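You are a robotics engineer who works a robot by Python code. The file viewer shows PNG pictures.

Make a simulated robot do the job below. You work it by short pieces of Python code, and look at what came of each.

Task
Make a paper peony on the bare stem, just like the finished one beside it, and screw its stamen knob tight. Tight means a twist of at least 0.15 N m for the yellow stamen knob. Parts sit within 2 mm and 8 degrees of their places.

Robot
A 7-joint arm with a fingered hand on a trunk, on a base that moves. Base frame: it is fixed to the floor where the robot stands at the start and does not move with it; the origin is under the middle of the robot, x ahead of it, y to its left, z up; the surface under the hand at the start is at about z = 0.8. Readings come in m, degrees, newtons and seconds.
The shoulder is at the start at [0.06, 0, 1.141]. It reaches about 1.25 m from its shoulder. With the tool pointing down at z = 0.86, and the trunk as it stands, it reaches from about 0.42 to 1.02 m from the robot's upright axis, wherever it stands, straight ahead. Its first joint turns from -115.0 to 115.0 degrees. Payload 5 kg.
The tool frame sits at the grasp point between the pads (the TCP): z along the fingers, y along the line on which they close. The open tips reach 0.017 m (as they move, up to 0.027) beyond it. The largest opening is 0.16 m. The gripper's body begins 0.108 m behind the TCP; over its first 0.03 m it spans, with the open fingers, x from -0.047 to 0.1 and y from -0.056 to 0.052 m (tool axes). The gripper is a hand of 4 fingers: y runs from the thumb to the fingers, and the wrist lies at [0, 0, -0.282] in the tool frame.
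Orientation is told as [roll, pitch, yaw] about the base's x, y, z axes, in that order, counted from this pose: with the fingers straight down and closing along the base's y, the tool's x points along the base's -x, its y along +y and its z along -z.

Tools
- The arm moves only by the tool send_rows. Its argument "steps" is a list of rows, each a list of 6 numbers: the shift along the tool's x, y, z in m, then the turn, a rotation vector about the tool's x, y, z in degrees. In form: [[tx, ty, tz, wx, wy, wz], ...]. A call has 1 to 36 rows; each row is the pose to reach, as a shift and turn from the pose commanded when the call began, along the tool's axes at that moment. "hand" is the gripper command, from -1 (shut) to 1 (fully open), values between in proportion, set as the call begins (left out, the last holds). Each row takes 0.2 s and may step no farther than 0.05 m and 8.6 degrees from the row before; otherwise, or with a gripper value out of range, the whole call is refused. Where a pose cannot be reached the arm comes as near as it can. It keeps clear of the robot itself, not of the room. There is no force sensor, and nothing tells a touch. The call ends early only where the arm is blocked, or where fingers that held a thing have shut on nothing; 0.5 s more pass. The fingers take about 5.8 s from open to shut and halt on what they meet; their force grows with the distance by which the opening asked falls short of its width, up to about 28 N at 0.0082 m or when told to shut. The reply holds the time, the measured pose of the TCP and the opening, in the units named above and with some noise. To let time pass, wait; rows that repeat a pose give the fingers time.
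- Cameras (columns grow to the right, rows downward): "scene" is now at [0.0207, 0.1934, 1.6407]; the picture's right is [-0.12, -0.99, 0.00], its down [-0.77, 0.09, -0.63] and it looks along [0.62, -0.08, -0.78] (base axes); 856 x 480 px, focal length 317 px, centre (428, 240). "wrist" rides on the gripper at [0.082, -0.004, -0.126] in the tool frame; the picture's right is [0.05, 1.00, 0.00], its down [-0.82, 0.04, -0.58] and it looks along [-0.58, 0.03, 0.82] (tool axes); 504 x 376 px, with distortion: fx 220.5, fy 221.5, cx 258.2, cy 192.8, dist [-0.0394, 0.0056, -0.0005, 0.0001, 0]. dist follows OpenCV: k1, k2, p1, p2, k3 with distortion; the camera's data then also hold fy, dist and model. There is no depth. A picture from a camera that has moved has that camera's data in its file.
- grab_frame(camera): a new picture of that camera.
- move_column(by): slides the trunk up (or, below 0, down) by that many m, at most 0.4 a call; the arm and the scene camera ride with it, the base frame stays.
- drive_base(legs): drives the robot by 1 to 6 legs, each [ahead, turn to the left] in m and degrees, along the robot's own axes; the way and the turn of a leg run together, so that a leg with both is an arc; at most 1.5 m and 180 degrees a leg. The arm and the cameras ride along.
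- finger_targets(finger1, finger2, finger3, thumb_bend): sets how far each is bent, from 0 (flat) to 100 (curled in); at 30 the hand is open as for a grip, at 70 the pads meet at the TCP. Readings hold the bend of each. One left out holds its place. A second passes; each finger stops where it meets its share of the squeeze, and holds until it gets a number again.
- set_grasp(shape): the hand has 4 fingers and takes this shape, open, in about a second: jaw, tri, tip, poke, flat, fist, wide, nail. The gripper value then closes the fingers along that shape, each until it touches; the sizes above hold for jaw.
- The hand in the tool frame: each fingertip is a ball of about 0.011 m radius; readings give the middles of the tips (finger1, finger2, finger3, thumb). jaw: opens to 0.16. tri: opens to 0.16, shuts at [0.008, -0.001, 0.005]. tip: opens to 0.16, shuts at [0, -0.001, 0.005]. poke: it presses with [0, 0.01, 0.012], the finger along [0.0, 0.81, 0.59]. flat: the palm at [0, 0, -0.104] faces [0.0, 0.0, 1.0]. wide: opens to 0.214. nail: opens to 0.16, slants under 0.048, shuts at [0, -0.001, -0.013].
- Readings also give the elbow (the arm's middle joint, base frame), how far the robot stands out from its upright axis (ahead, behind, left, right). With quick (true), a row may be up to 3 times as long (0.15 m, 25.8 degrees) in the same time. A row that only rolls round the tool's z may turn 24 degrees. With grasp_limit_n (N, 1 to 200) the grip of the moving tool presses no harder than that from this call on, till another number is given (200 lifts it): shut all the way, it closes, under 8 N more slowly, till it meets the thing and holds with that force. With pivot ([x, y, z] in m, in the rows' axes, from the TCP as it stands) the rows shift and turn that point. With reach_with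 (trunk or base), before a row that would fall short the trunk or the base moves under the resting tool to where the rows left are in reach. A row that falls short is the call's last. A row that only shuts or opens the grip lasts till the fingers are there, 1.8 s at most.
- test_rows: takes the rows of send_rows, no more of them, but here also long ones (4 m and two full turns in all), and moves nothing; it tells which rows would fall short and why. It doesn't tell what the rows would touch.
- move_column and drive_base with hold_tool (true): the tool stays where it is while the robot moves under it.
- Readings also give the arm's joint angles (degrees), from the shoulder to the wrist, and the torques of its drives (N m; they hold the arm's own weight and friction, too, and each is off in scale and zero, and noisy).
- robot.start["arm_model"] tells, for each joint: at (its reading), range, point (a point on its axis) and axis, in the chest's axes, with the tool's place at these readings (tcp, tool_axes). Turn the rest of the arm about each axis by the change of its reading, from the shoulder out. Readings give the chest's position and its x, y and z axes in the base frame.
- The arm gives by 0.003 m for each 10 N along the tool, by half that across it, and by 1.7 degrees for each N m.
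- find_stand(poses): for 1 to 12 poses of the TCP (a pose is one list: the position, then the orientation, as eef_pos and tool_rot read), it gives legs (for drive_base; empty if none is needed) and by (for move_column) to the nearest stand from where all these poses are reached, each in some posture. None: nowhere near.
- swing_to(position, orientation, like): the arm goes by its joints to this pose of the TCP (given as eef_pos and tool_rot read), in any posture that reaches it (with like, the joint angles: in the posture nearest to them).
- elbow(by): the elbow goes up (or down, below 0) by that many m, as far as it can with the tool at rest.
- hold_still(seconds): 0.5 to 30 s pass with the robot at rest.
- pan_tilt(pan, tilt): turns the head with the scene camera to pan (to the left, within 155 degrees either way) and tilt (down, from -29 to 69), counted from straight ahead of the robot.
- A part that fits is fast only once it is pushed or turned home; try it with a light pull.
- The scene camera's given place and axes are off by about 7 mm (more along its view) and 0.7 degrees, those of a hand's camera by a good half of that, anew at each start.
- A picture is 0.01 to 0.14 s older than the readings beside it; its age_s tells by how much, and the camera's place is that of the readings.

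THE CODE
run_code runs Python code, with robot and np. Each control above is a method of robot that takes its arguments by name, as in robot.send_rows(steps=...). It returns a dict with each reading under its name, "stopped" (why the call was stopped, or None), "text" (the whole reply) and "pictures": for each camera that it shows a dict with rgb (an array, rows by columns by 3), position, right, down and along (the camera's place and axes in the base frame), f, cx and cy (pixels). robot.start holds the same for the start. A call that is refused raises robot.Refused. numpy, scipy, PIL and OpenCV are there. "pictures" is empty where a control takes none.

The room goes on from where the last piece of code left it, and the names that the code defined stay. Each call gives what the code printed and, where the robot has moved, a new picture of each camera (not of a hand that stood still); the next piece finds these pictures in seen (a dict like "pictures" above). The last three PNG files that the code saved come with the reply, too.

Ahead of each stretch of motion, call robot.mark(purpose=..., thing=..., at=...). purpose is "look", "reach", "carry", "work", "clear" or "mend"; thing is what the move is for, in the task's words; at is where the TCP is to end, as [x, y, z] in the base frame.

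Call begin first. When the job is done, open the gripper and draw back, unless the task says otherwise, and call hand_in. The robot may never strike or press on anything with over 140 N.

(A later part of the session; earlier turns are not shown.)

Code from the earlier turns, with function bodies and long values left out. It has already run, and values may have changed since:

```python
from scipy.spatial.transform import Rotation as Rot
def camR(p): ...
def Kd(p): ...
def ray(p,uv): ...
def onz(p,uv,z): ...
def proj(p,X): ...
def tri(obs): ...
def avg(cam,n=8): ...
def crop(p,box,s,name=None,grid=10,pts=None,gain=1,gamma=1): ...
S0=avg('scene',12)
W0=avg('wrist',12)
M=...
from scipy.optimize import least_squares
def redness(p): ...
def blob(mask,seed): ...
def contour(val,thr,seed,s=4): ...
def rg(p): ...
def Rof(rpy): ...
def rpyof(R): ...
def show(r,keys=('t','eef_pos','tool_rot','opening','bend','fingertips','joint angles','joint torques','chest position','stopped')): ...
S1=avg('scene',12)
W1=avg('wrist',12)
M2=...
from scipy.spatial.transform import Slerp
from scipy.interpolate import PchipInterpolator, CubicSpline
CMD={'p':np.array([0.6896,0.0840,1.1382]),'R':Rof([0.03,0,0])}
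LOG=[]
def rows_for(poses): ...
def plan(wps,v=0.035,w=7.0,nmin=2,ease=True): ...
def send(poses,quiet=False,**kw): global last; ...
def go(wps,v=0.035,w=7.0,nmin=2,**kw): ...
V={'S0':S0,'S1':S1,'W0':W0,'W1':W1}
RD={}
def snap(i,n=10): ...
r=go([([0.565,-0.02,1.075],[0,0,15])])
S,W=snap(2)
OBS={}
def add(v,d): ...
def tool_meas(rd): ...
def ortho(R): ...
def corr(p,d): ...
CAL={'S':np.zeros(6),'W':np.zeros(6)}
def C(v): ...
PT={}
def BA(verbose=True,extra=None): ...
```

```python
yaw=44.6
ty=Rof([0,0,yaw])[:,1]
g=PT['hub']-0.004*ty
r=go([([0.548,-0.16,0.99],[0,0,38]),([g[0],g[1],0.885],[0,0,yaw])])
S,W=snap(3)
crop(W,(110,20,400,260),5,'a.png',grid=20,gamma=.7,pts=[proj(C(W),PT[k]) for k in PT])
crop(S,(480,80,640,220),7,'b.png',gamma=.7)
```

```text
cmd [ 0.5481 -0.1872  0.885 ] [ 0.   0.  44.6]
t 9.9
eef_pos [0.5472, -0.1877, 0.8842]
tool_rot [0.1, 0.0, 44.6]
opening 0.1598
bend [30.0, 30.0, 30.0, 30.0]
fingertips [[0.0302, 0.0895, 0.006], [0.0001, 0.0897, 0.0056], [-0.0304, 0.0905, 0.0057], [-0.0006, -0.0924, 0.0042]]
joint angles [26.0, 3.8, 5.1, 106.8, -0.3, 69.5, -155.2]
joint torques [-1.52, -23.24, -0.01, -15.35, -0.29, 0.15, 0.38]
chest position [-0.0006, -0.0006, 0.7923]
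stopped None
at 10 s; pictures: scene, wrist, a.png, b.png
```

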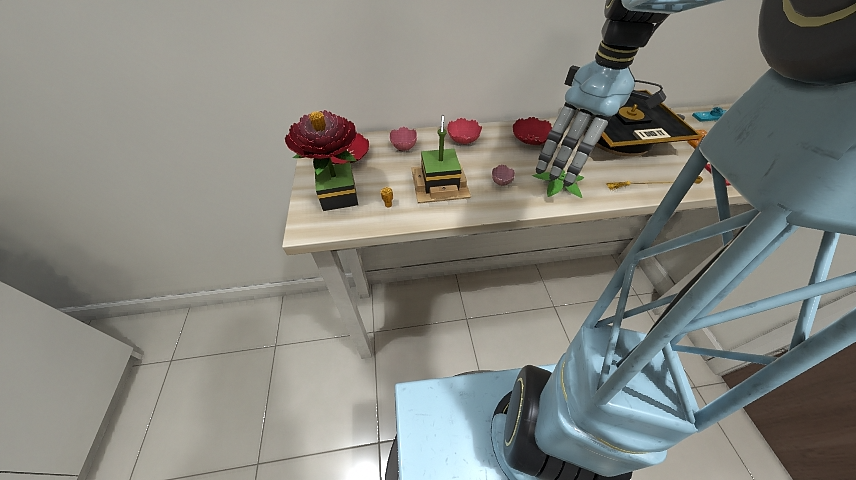

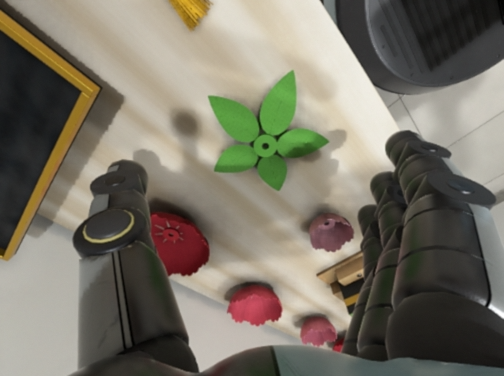

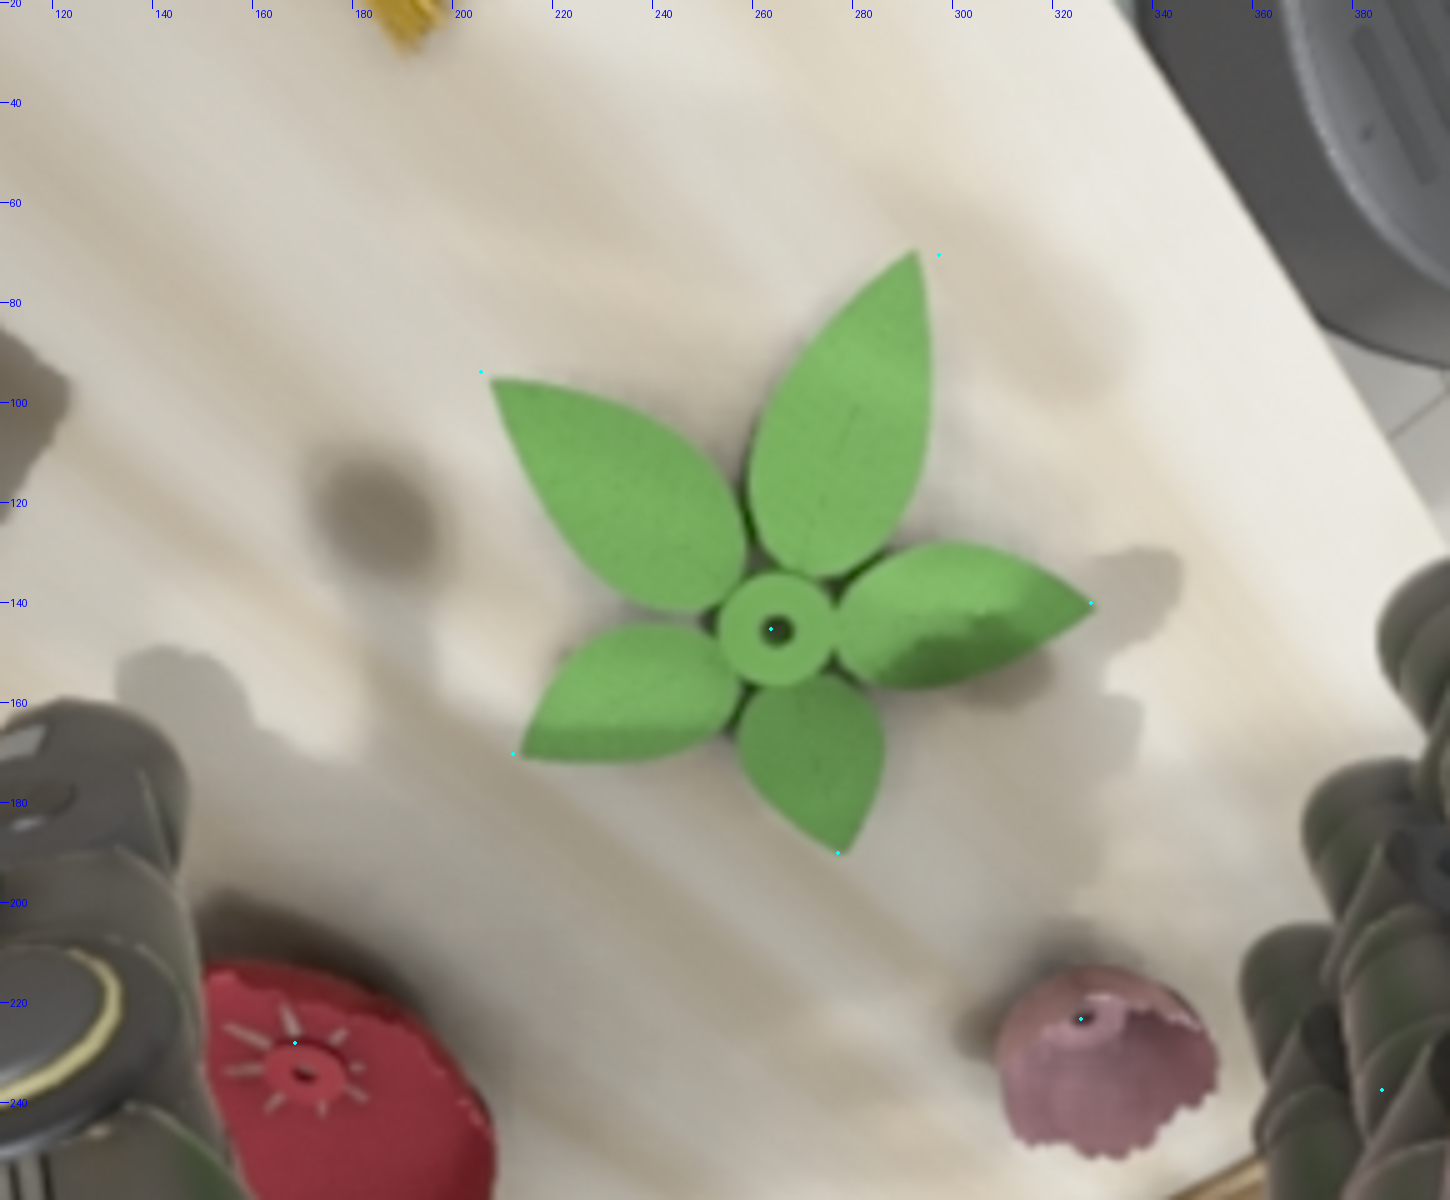

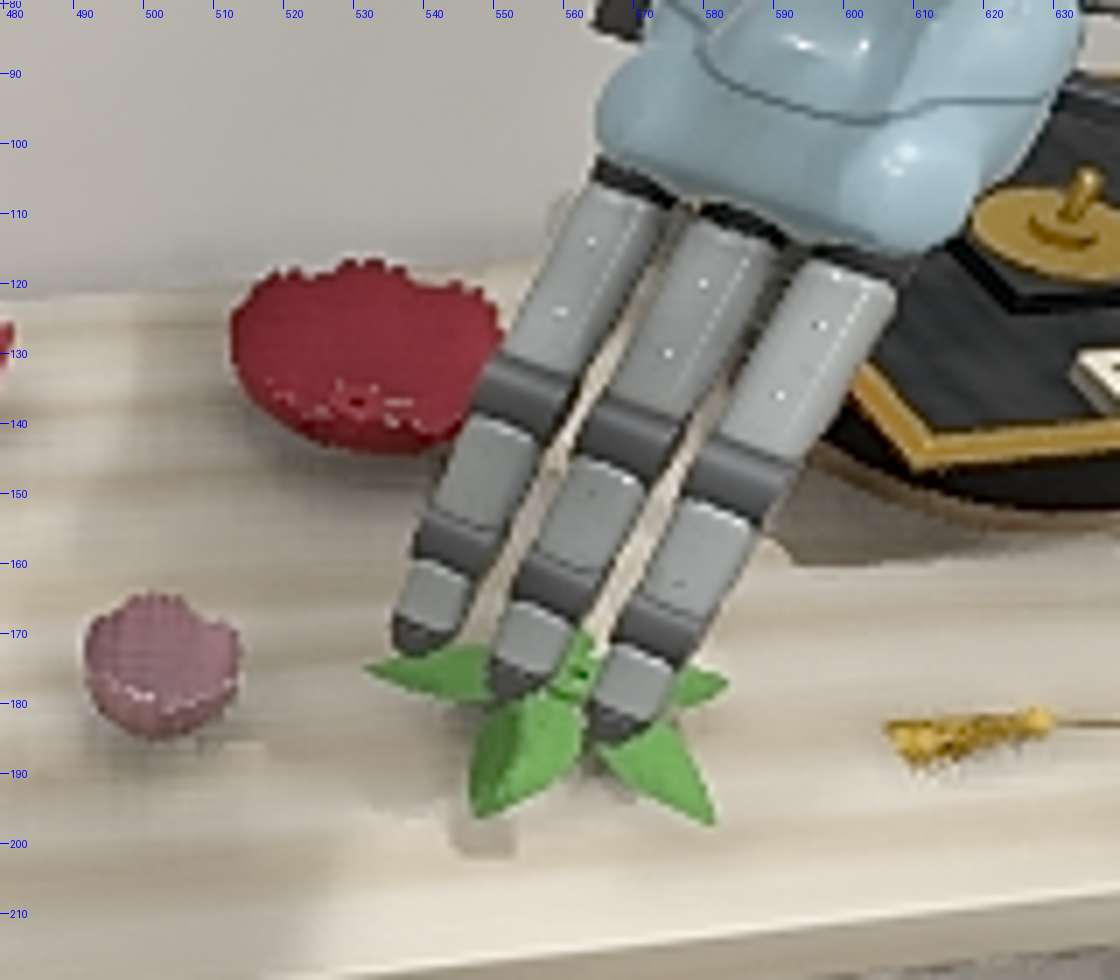

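```python
add('W3',{'hub':(264.9,145.7),'leaf1':(213.2,171),'leaf2':(278.6,190.4),'leaf3':(329,141),'leaf4':(293,68.9),'leaf5':(207.2,95.2),'c2':(170.5,234.2),'c5':(326.3,223)})
OBS.pop(('W0','c2'));OBS.pop(('S0','c2'));add('S2',{'c2':(530.7,136.8)})
add('W2',{'c2':(160.3,153.5)})
BA()
for i in (2,3):
    p=V['W%d'%i]; c=RD[i][1]; print(c['R'].T@(p['position']-c['p']), (c['R'].T@camR(p)).T.ravel())
    t,R=tool_meas(RD[i][0]); print(R.T@(p['position']-t), (R.T@camR(p)).T.ravel())
def ballpts(p,c,r=.011,n=40):
    v=c-p['position'];d=np.linalg.norm(v);v/=d
    a=np.cross(v,[0.3,0.2,1]);a/=np.linalg.norm(a);b=np.cross(v,a);t=np.linspace(0,2*np.pi,n,endpoint=False)
    return proj(p,c+r/np.sqrt(1-r*r/d/d)*(np.outer(np.cos(t),a)+np.outer(np.sin(t),b)))
pts=np.vstack([ballpts(C(W),CMD['p']+CMD['R']@np.array(f)) for f in last['fingertips']])
crop(W,(90,110,460,250),4,'a.png',grid=20,gamma=.6,pts=pts)
c=RD[2][1]
pts=np.vstack([ballpts(C('S2'),c['p']+c['R']@np.array(f),n=20) for f in last['fingertips']])
crop(V['S2'],(440,10,590,100),9,'b.png',gamma=.6,pts=pts)
```

```text
S [  1.5052   4.5013 -11.1881] [-0.3194  0.1349 -0.4889] W [-1.3257 -0.7039 -1.0183] [-0.252   0.1963  0.4431] sdW [1.4753 2.3563 3.3293] [0.1896 0.1625 0.1841] rms 0.16780585068867201
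brdFL [0.6294 0.159  0.8076] [2.1 1.6 3.7] {'S0': (0.1, -0.1), 'W0': (0.2, 0.0), 'S1': (0.2, 0.1)}
brdFR [0.6345 0.0386 0.8039] [1.8 1.5 3.9] {'S0': (0.4, 0.0), 'W0': (0.0, 0.1), 'W2': (0.1, -0.0)}
brdNL [0.5107 0.1549 0.8045] [2.2 1.8 3.7] {'S0': (-0.3, -0.1), 'S1': (-0.2, -0.1), 'W2': (-0.2, -0.4)}
brdNR [0.5143 0.035  0.8053] [1.9 1.7 3.7] {'S0': (0.1, -0.0), 'S1': (-0.0, 0.0), 'W2': (0.0, -0.0)}
c2 [ 0.7229 -0.1725  0.8059] [1.3 1.2 3.7] {'W3': (0.1, -0.1), 'S2': (-0.0, -0.1), 'W2': (-0.1, 0.0)}
c3 [0.7415 0.0074 0.7984] [2.  1.5 4.6] {'S0': (-0.1, 0.0), 'W0': (-0.1, -0.0)}
c4 [0.7232 0.1694 0.804 ] [2.1 1.7 4.3] {'S0': (0.1, 0.6), 'W0': (-0.2, 0.1), 'W2': (0.3, 0.1)}
c5 [ 0.5601 -0.0485  0.8068] [1.6 1.5 3.7] {'S0': (-0.8, 0.0), 'W2': (-0.2, -0.1), 'W3': (-0.0, 0.0)}
capFL [ 0.8041 -0.2885  0.8744] [4.2 2.8 4.5] {'S0': (0.2, 0.1), 'S2': (-0.2, -0.1)}
collar [0.572  0.097  0.9365] [2.  1.6 3.7] {'S0': (-0.1, 0.2), 'S1': (-0.1, -0.2), 'W2': (-0.1, -0.1)}
hub [ 0.5441 -0.1849  0.8204] [1.4 1.5 3.7] {'S0': (0.1, -0.0), 'S2': (0.0, 0.0), 'W2': (0.0, 0.0), 'W3': (-0.0, 0.0)}
knobtop [0.5143 0.219  0.8404] [2.3 1.9 3.7] {'S0': (-0.1, -0.0), 'S1': (0.0, 0.0), 'W2': (0.0, -0.0)}
leaf1 [ 0.6095 -0.1954  0.8027] [1.3 1.4 3.7] {'S0': (-0.2, -0.0), 'W0': (-0.1, -0.1), 'S2': (0.2, 0.1), 'W2': (0.2, 0.2), 'W3': (-0.1, -0.0)}
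leaf2 [ 0.5746 -0.1264  0.8018] [1.5 1.5 3.7] {'S0': (-0.3, 0.1), 'W0': (-0.3, -0.0), 'S1': (-0.1, -0.0), 'W2': (0.3, -0.3), 'W3': (-0.3, 0.1)}
leaf3 [ 0.498  -0.1385  0.8021] [1.5 1.6 3.6] {'S0': (-0.3, -0.3), 'S1': (-0.1, -0.1), 'W2': (-0.0, -0.0), 'W3': (0.0, -0.2)}
leaf4 [ 0.4856 -0.2143  0.8041] [1.5 1.7 3.9] {'S0': (0.0, -0.2), 'S1': (0.4, 0.5), 'W3': (0.0, 0.1)}
leaf5 [ 0.5541 -0.2497  0.8032] [1.3 1.5 3.8] {'S0': (0.1, 0.0), 'S1': (0.1, -0.4), 'W2': (0.2, 0.1), 'W3': (0.0, -0.1)}
mbNL [0.5108 0.36   0.8002] [3.9 2.2 4.9] {'S0': (-0.0, 0.0), 'S1': (0.0, -0.0)}
mbNR [0.519  0.2851 0.8028] [3.9 2.  5. ] {'S0': (0.2, -0.0), 'S1': (-0.1, 0.0)}
mknobtop [0.5514 0.3263 0.9973] [3.5 1.9 3.9] {'S0': (0.0, -0.0), 'S1': (-0.0, 0.0)}
mleaf [0.5227 0.2695 0.9158] [3.5 1.9 4.2] {'S0': (0.0, -0.0), 'S1': (-0.0, 0.0)}
pintop [0.572  0.0968 0.9706] [2.  1.6 3.7] {'S0': (0.0, -0.1), 'S1': (0.0, 0.1), 'W2': (0.0, 0.0)}
potFL [0.6092 0.1357 0.8654] [1.9 1.6 3.7] {'S0': (0.0, 0.0), 'W0': (0.0, 0.0), 'S1': (0.0, -0.0)}
potFR [0.6112 0.0599 0.8652] [1.8 1.5 3.7] {'S0': (-0.0, 0.0), 'W0': (0.1, -0.2), 'S1': (0.0, 0.1), 'W2': (-0.3, 0.4)}
potNL [0.5343 0.1342 0.8636] [2.1 1.8 3.7] {'S0': (0.6, -0.2), 'S1': (-0.2, 0.1), 'W2': (0.0, 0.0)}
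potNR [0.5359 0.0584 0.8646] [1.9 1.6 3.7] {'S0': (0.2, -0.0), 'S1': (0.1, 0.2), 'W2': (0.1, 0.1)}
scrL [0.5711 0.1434 0.8276] [2.  1.7 3.7] {'S0': (-0.0, 0.1), 'W0': (0.0, 0.0), 'S1': (0.1, -0.1)}
scrN [0.5257 0.0956 0.8263] [2.  1.7 3.7] {'S0': (-0.1, 0.3), 'S2': (0.1, -0.1), 'W2': (0.0, 0.1)}
scrR [0.5743 0.0498 0.8266] [1.8 1.6 3.8] {'S0': (-0.5, 0.0), 'W0': (-0.2, 0.0), 'W2': (0.0, 0.0)}
[ 0.0815 -0.006  -0.126 ] [ 0.0502  0.9987 -0.0002 -0.8153  0.0409 -0.5776 -0.5769  0.0292  0.8163]
[ 0.0823 -0.0057 -0.1266] [ 0.0502  0.9987 -0.0002 -0.8153  0.0409 -0.5776 -0.5769  0.0292  0.8163]
[ 0.0833 -0.0057 -0.1262] [ 0.05    0.9988 -0.0005 -0.8145  0.0405 -0.5788 -0.5781  0.0294  0.8154]
[ 0.0823 -0.0057 -0.127 ] [ 0.05    0.9988  0.0012 -0.8145  0.0415 -0.5787 -0.5781  0.0279  0.8154]
at 10 s; pictures: a.png, b.png
```

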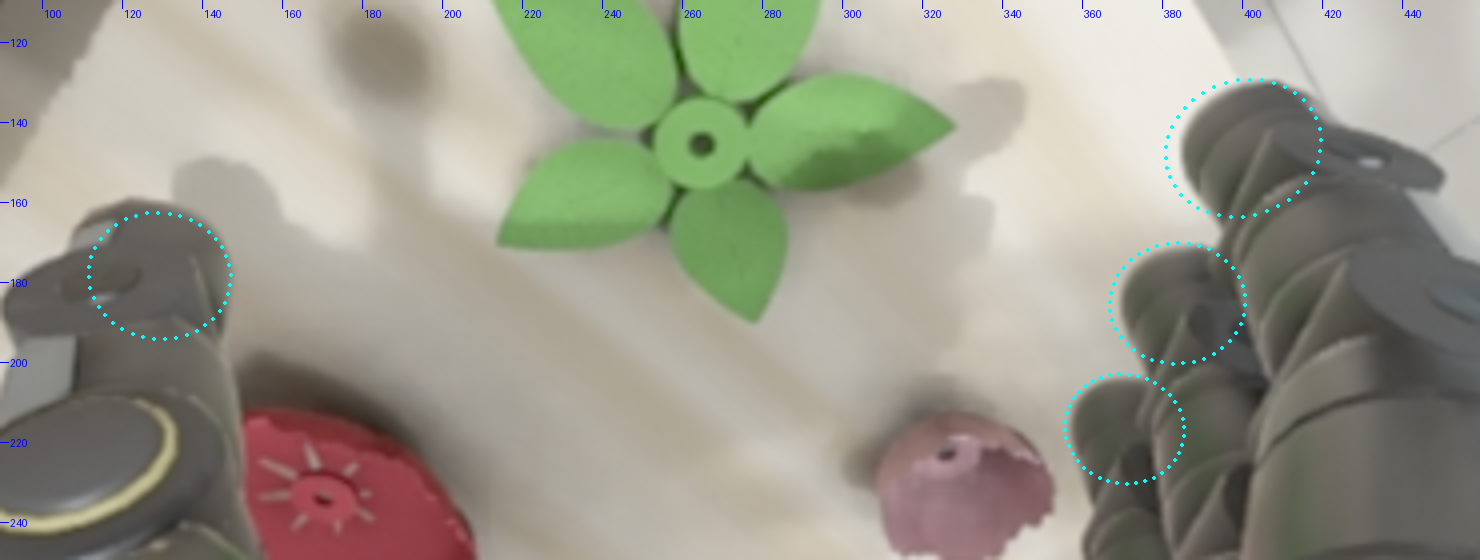

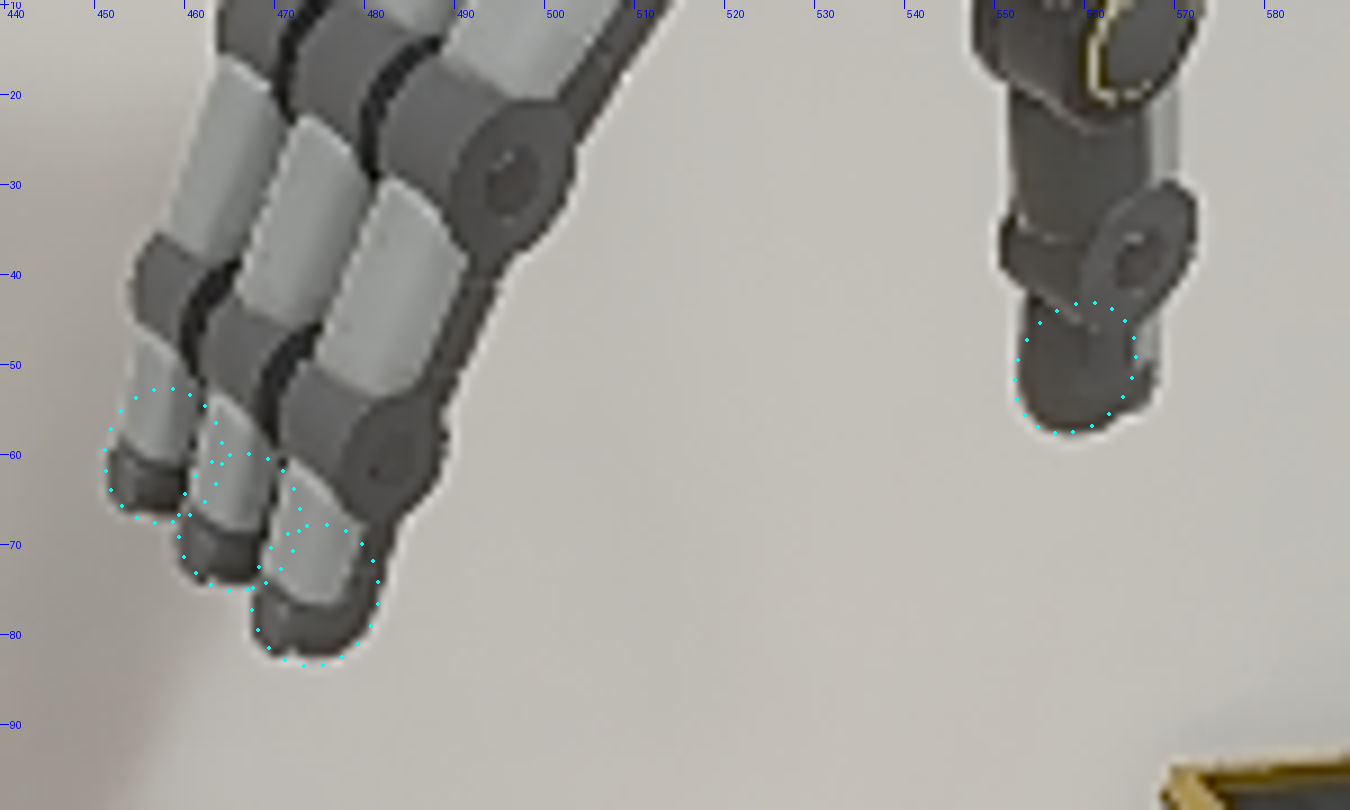

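```python
g=PT['hub']-0.004*ty
robot.mark(purpose='reach',thing='green calyx',at=[g[0],g[1],0.829])
r=go([([g[0],g[1],0.829],[0,0,yaw])],v=.025,grasp_limit_n=8)
r=last=robot.finger_targets(finger1=49,finger3=49,thumb_bend=49); show(r)
S,W=snap(4)
pts=np.vstack([ballpts(C(W),CMD['p']+CMD['R']@np.array(f)) for f in last['fingertips']])
crop(W,(130,50,420,270),5,'a.png',grid=20,gamma=.7,pts=np.vstack([pts]+[proj(C(W),PT[k]) for k in PT]))
crop(S,(500,120,640,220),9,'b.png',gamma=.7)
```

```text
cmd [ 0.5469 -0.1878  0.829 ] [ 0.   0.  44.6]
t 11.1
eef_pos [0.5478, -0.1872, 0.8287]
tool_rot [0.0, 0.0, 44.6]
opening 0.1598
bend [30.0, 30.0, 30.0, 30.0]
fingertips [[0.0302, 0.0895, 0.006], [0.0001, 0.0897, 0.0056], [-0.0304, 0.0905, 0.0057], [-0.0006, -0.0924, 0.0042]]
joint angles [25.8, 5.9, 5.0, 111.7, -0.5, 62.4, -155.0]
joint torques [-1.41, -23.93, 0.9, -15.53, -0.21, 0.27, 0.28]
chest position [-0.0006, -0.0006, 0.7923]
stopped None
t 12.4
eef_pos [0.5476, -0.1872, 0.829]
tool_rot [0.0, 0.0, 44.6]
opening 0.1668
bend [35.0, 30.0, 35.0, 28.0]
fingertips [[0.0306, 0.0803, 0.009], [0.0001, 0.0897, 0.0056], [-0.0306, 0.0796, 0.0091], [-0.0001, -0.0999, 0.0017]]
joint angles [25.8, 5.8, 5.0, 111.7, -0.5, 62.4, -155.0]
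joint torques [-1.49, -23.23, 0.42, -15.23, -0.21, 0.24, 0.34]
chest position [-0.0007, -0.0006, 0.7923]
stopped None
at 12 s; pictures: scene, wrist, a.png, b.png
```

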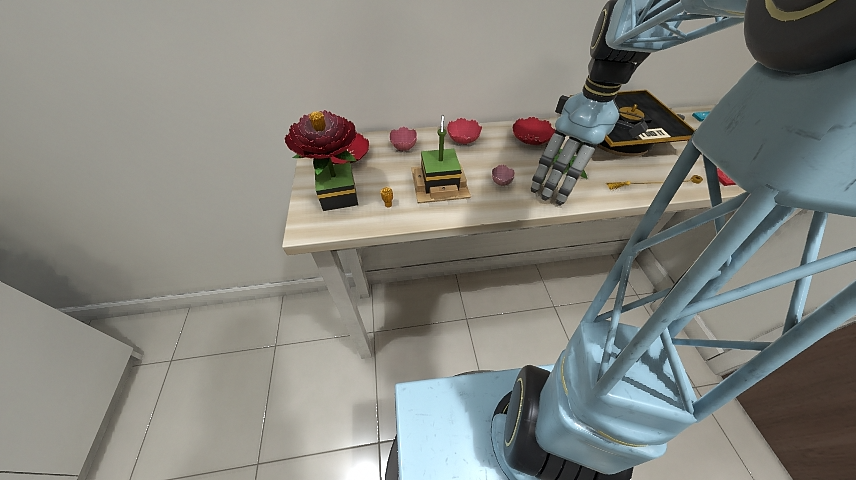

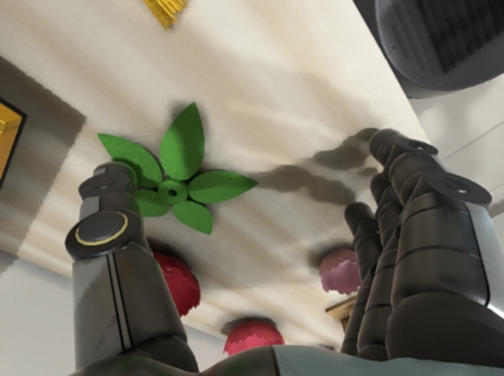

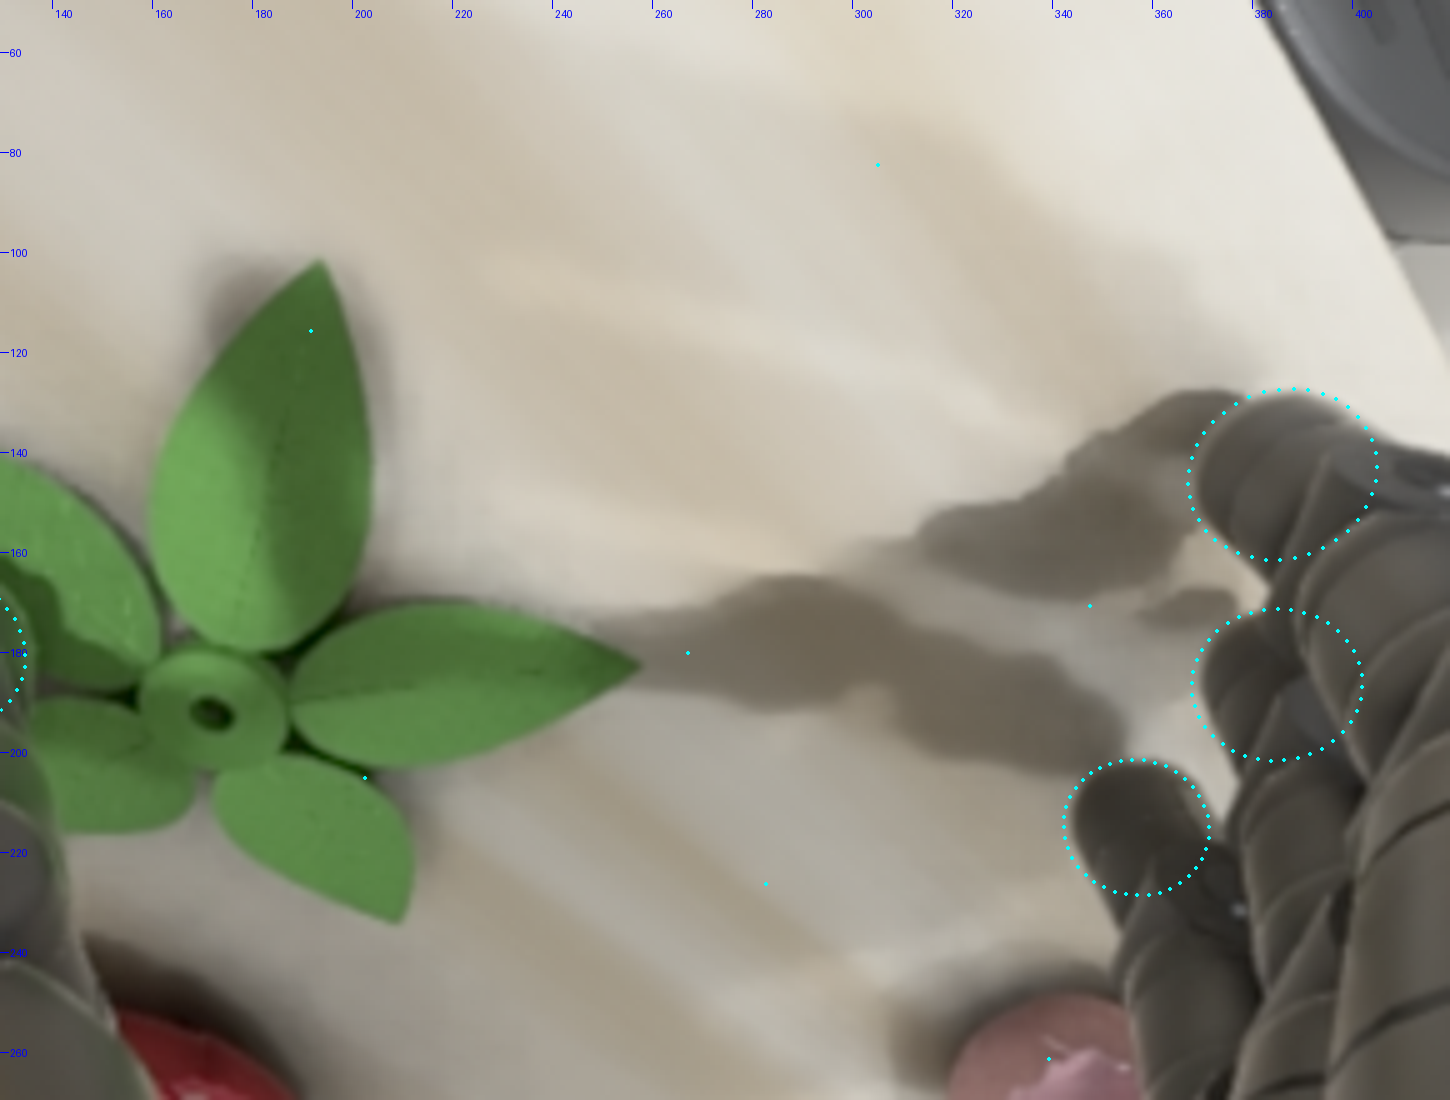

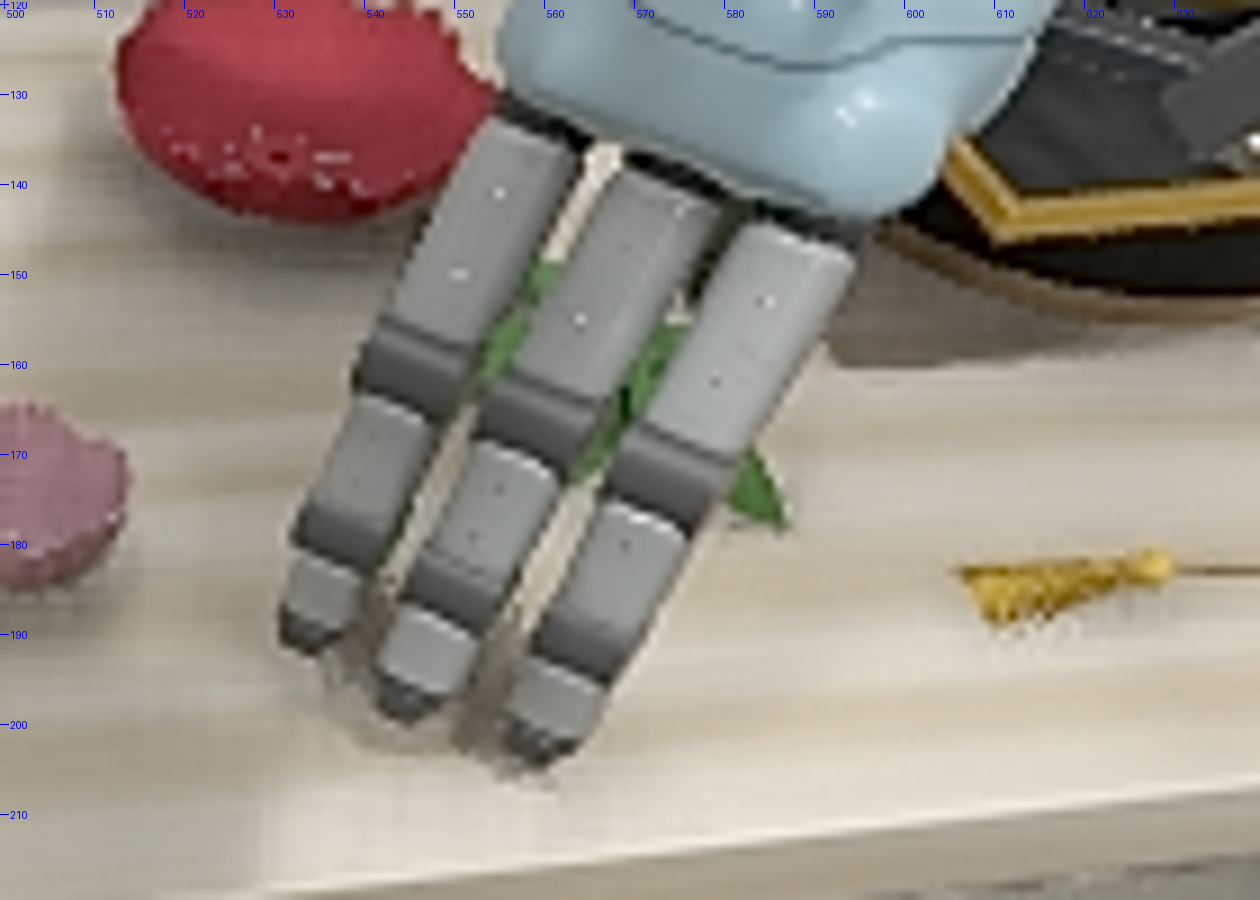

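```python
print(last['text'])
p=C('W4')
h=onz(p,(171.8,192),PT['hub'][2]);print('hub',h,CMD['R'].T@(h-CMD['p']))
for uv in [(193.6,101),(258.3,182.4),(209.2,234.6),(97,134)]:
    t=onz(p,uv,0.8025);d=t-h;print(t,np.hypot(*d[:2]),np.degrees(np.arctan2(d[1],d[0])))
print('cap',tri([(C('W3'),(101.5,88)),(C('S3'),(610.5,146.5))]),PT['capFL'])
crop(W,(60,90,270,250),7,'a.png',grid=20,gamma=.5)
crop(V['W3'],(200,60,340,200),9,'b.png',grid=20,gamma=.45)
crop(V['S2'],(525,155,595,205),18,'c.png',grid=20,gamma=.5)
```

```text
t: 12.4
eef_pos: [0.5476, -0.1872, 0.829]
tool_rot: [0.0, 0.0, 44.6]
opening: 0.1668
shape: fingers
bend: [35.0, 30.0, 35.0, 28.0]
fingertips: [[0.0306, 0.0803, 0.009], [0.0001, 0.0897, 0.0056], [-0.0306, 0.0796, 0.0091], [-0.0001, -0.0999, 0.0017]]
joint angles: [25.8, 5.8, 5.0, 111.7, -0.5, 62.4, -155.0]
joint torques: [-1.49, -23.23, 0.42, -15.23, -0.21, 0.24, 0.34]
elbow: [0.1482, -0.0377, 1.2855]
trunk travel left (down, up): [-0.146, 0.844]
robot x, y, heading: [0.0031, -0.0013, 0.2]
stands out: [0.638, 0.31, 0.35, 0.35]
chest position: [-0.0007, -0.0006, 0.7923]
chest axes: [[1.0, 0.0, -0.0001], [0.0, 1.0, 0.0], [0.0001, 0.0, 1.0]]
head pan, tilt: [-7.0, 51.0]
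hub [ 0.6029 -0.2257  0.8204] [-0.0132 -0.0663  0.0086]
[ 0.5458 -0.2547  0.8025] 0.0640643762858387 -153.01330811314017
[ 0.5577 -0.1792  0.8025] 0.06482989324697568 134.2174478294348
[ 0.6339 -0.1676  0.8025] 0.06580032125176978 61.92036950420696
[ 0.6146 -0.2891  0.8025] 0.06446789535665205 -79.51687701169007
cap (array([ 0.5793, -0.2983,  0.8661]), [array([-0.1, -1. ]), array([-0.2, -0.1])]) [ 0.8041 -0.2885  0.8744]
at 12 s; pictures: a.png, b.png, c.png
```

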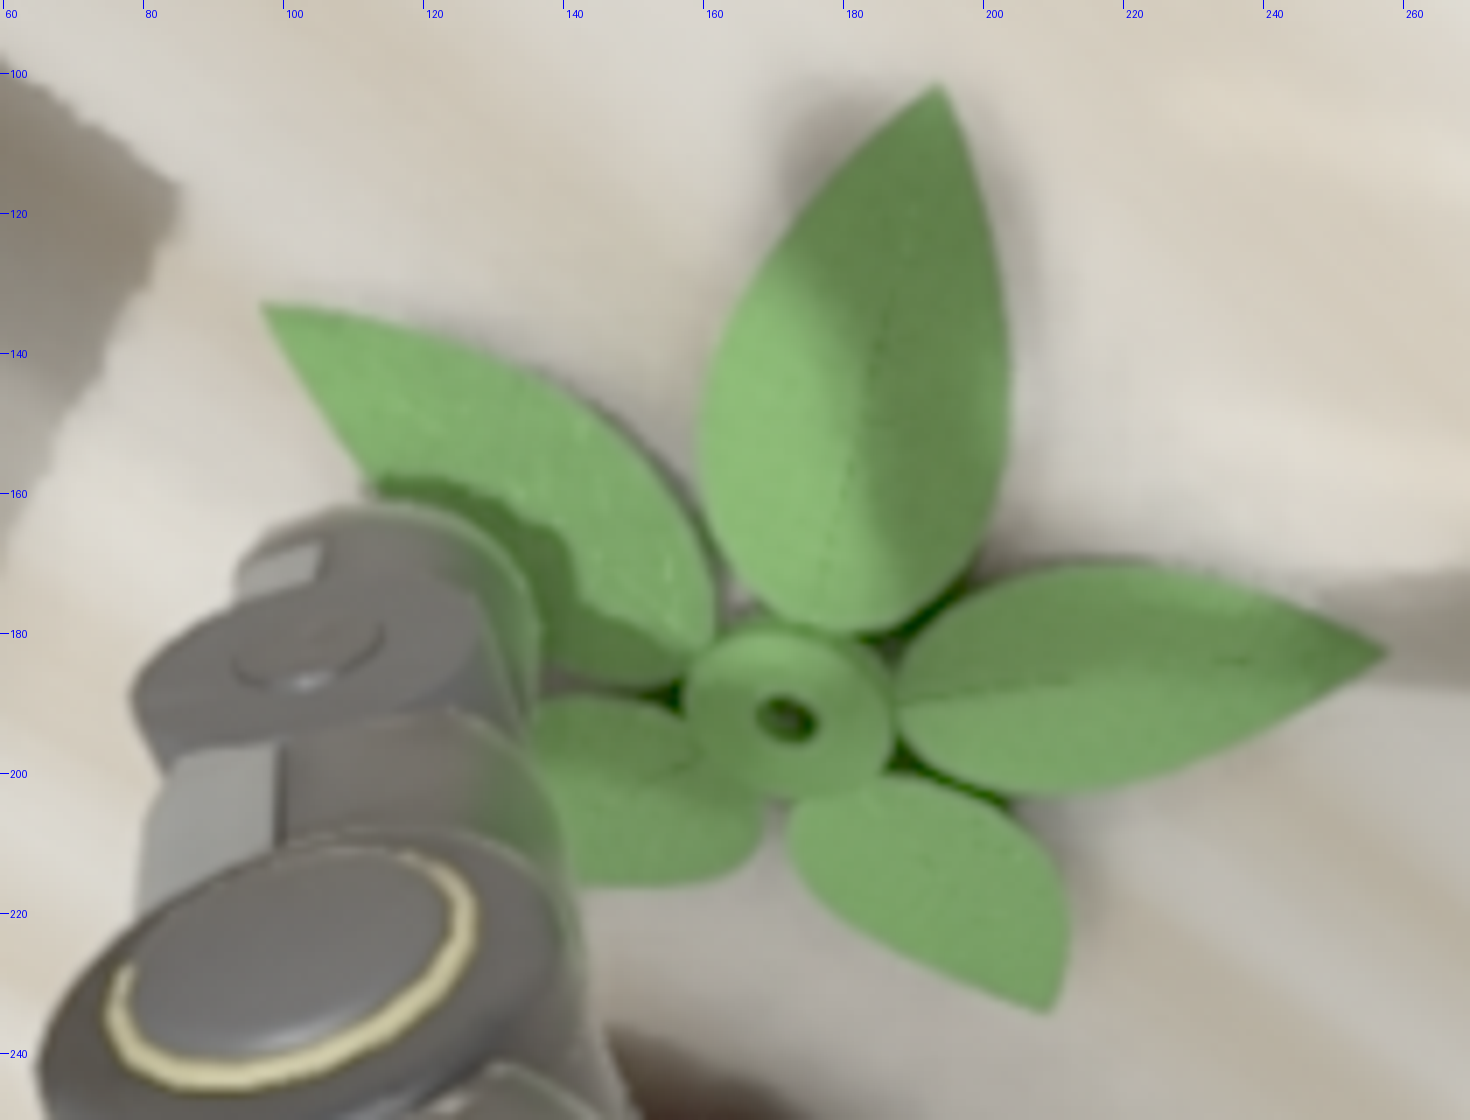

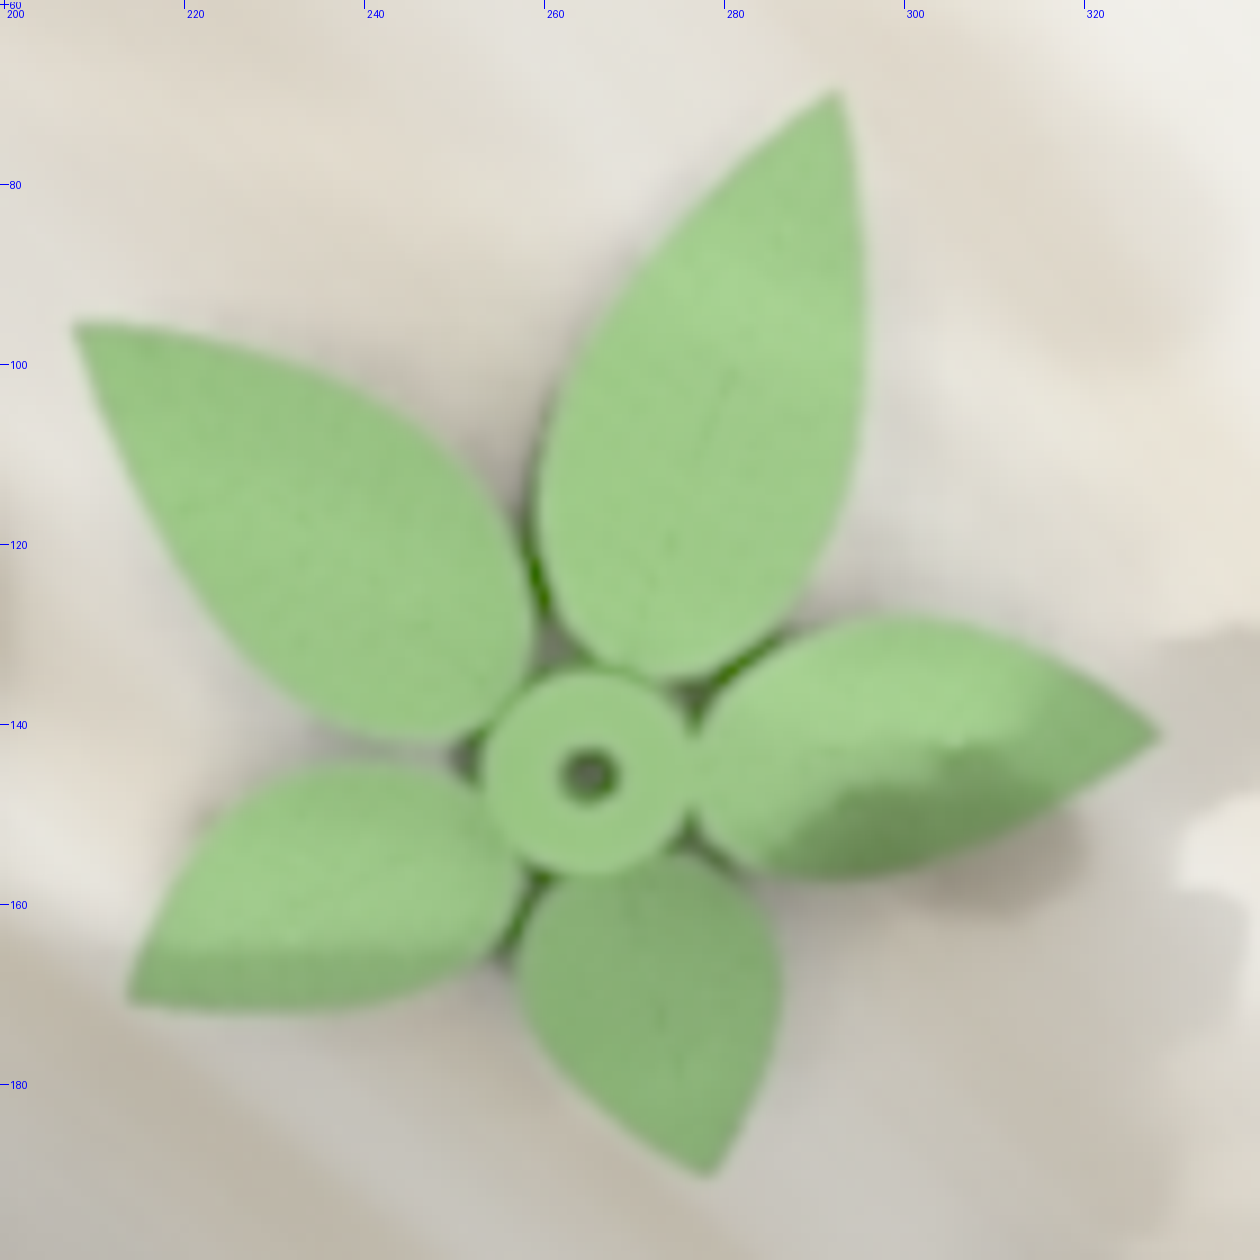

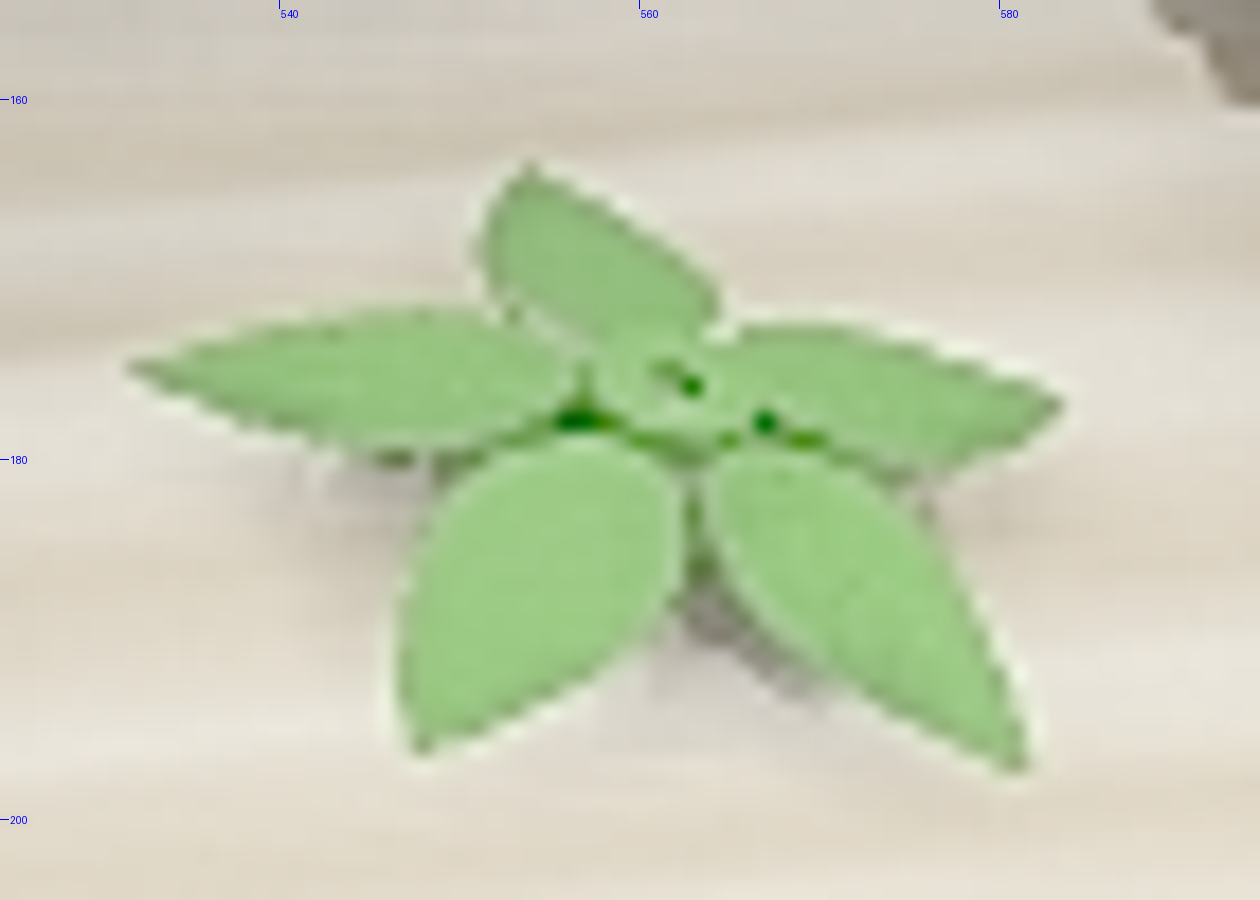

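```python
hub2=h.copy()
tx=CMD['R'][:,0]
p0=CMD['p'].copy()
tgt=p0+[0,0,.032]-0.013*tx-0.012*ty
robot.mark(purpose='mend',thing='green calyx',at=tgt.tolist())
r=go([(p0+[0,0,.018],[0,0,yaw]),(tgt,[0,0,yaw])],v=.015)
S,W=snap(5)
crop(W,(0,50,420,270),3,'a.png',grid=20,gamma=.7,pts=[proj(C(W),hub2)])
```

```text
cmd [ 0.5646 -0.1872  0.861 ] [ 0.   0.  44.6]
t 13.9
eef_pos [0.5652, -0.1871, 0.8595]
tool_rot [0.0, 0.0, 44.6]
opening 0.1568
bend [38.0, 30.0, 38.0, 31.0]
fingertips [[0.0296, 0.0737, 0.0097], [0.0001, 0.0897, 0.0056], [-0.0298, 0.0741, 0.0102], [0.0008, -0.0941, 0.0021]]
joint angles [25.2, 6.4, 5.3, 106.9, -0.6, 66.8, -154.2]
joint torques [-1.06, -24.5, 0.49, -15.65, -0.16, 0.19, 0.34]
chest position [-0.0007, -0.0006, 0.7923]
stopped None
at 14 s; pictures: scene, wrist, a.png
```

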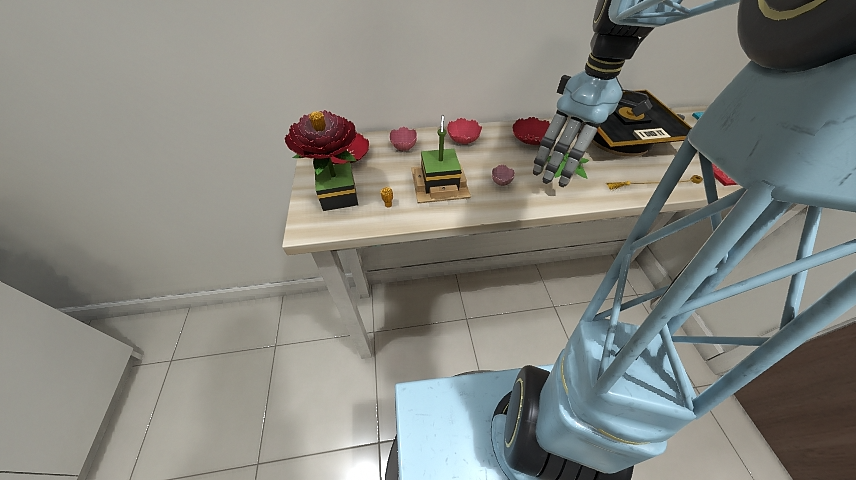

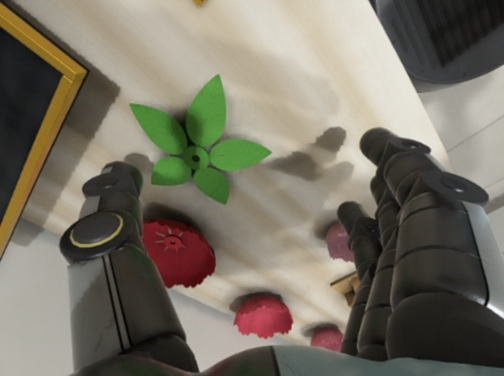

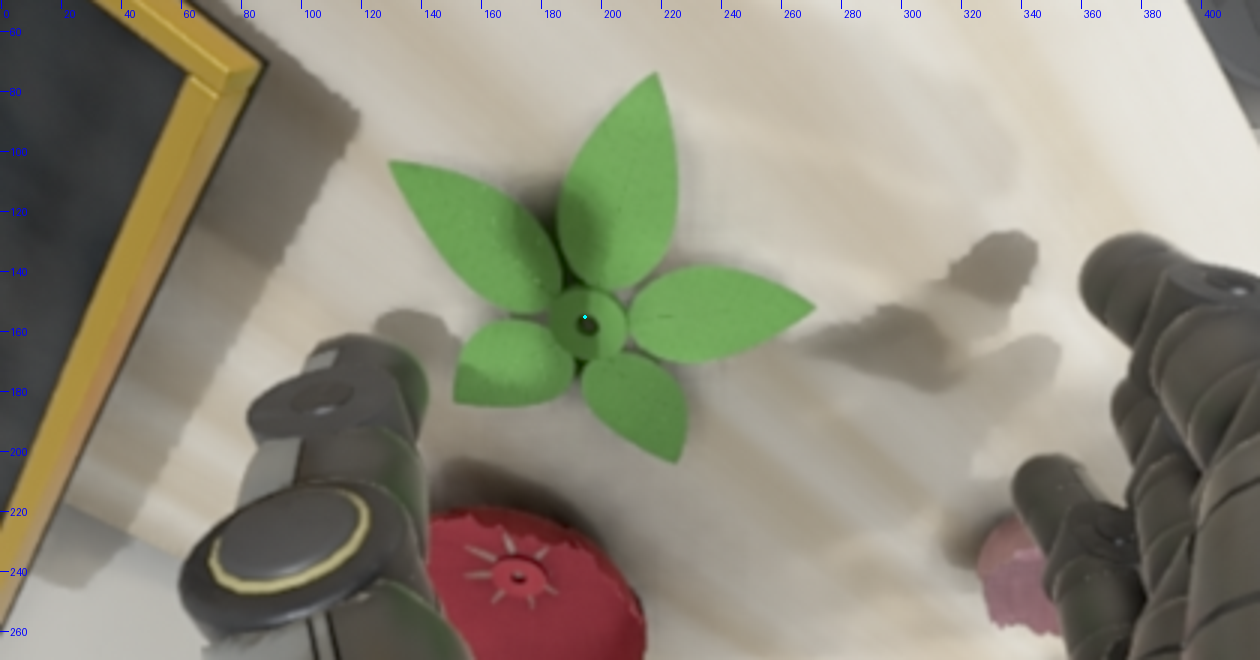

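```python
TC=np.array([0.0822,-0.0056,-0.1261]); RC=ortho(np.array([[0.0508,0.9987,0.0002],[-0.8151,0.0413,-0.5778],[-0.5771,0.0291,0.8162]]).T)
def Wt():
    p=dict(W0);p['position']=TC;p['right'],p['down'],p['along']=RC.T
    return corr(p,CAL['W'])
def onx(p,uv,x):
    v=ray(p,uv);return p['position']+v*(x-p['position'][0])/v[0]
for uv in [(108,225),(96,235),(113,180),(107,182)]: print(onx(Wt(),uv,.014))
print(tri([(C('W3'),(102.5,88)),(C('W5'),(89,71)),(C('W2'),(55.5,54))]))
for v,uv in [('W5',(89,71)),('W5',(0,262)),('W2',(55.5,54)),('W2',(82,190))]: print(onz(C(v),uv,.863))
print(tri([(C('W4'),(171.8,192)),(C('W5'),(195.5,157.6))]), onz(C('W5'),(195.5,157.6),.8204))
print(proj(C('W5'),PT['c2']))
for i in (4,5):
    p=V['W%d'%i]; c=RD[i][1]; print(c['R'].T@(p['position']-c['p']), (c['R'].T@camR(p)).T.ravel())
    t,R=tool_meas(RD[i][0]); print(R.T@(p['position']-t), (R.T@camR(p)).T.ravel())
```

```text
[ 0.014  -0.0689 -0.0573]
[ 0.014  -0.0707 -0.0634]
[ 0.014  -0.0854 -0.0218]
[ 0.014  -0.0876 -0.024 ]
(array([ 0.5805, -0.2977,  0.8647]), [array([0.2, 0.7]), array([-2.1, -0.8]), array([ 0.6, -0.3])])
[ 0.581  -0.2975  0.863 ]
[ 0.7993 -0.291   0.863 ]
[ 0.5815 -0.2998  0.863 ]
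[ 0.8104 -0.2946  0.863 ]
(array([ 0.6068, -0.2238,  0.8156]), [array([1. , 0.6]), array([-0.9, -0.6])]) [ 0.604  -0.2237  0.8204]
[171.1851 242.0482]
[ 0.083  -0.006  -0.1251] [ 0.0509  0.9987 -0.001  -0.8158  0.041  -0.5768 -0.5761  0.0302  0.8169]
[ 0.0839 -0.0059 -0.1251] [ 0.0509  0.9987 -0.001  -0.8158  0.041  -0.5768 -0.5761  0.0302  0.8169]
[ 0.0812 -0.0052 -0.1253] [ 0.049   0.9988 -0.0014 -0.8155  0.0391 -0.5775 -0.5767  0.0295  0.8164]
[ 0.0817 -0.0048 -0.1268] [ 0.049   0.9988 -0.0014 -0.8155  0.0391 -0.5775 -0.5767  0.0295  0.8164]
at 14 s; pictures: none, as the robot has not moved
```

```python
hub2=np.array([0.6037,-0.2242,0.8204])
g=hub2-0.003*ty
robot.mark(purpose='reach',thing='green calyx',at=[g[0],g[1],0.829])
r=go([(CMD['p']-0.018*ty,[0,0,yaw])],v=.006,grasp_limit_n=200)
S,W=snap(6)
```

```text
cmd [ 0.5772 -0.2     0.861 ] [ 0.   0.  44.6]
t 15.4
eef_pos [0.5769, -0.2005, 0.8607]
tool_rot [0.0, 0.0, 44.6]
opening 0.1101
bend [48.0, 30.0, 48.0, 40.0]
fingertips [[0.03, 0.0544, 0.0065], [0.0001, 0.0897, 0.0056], [-0.0297, 0.0537, 0.0072], [0.0, -0.0677, 0.0071]]
joint angles [25.6, 8.1, 4.9, 104.8, -0.7, 67.1, -154.9]
joint torques [-1.34, -25.28, 0.49, -15.36, -0.26, 0.1, 0.37]
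chest position [-0.0007, -0.0006, 0.7923]
stopped None
at 15 s; pictures: scene, wrist
```

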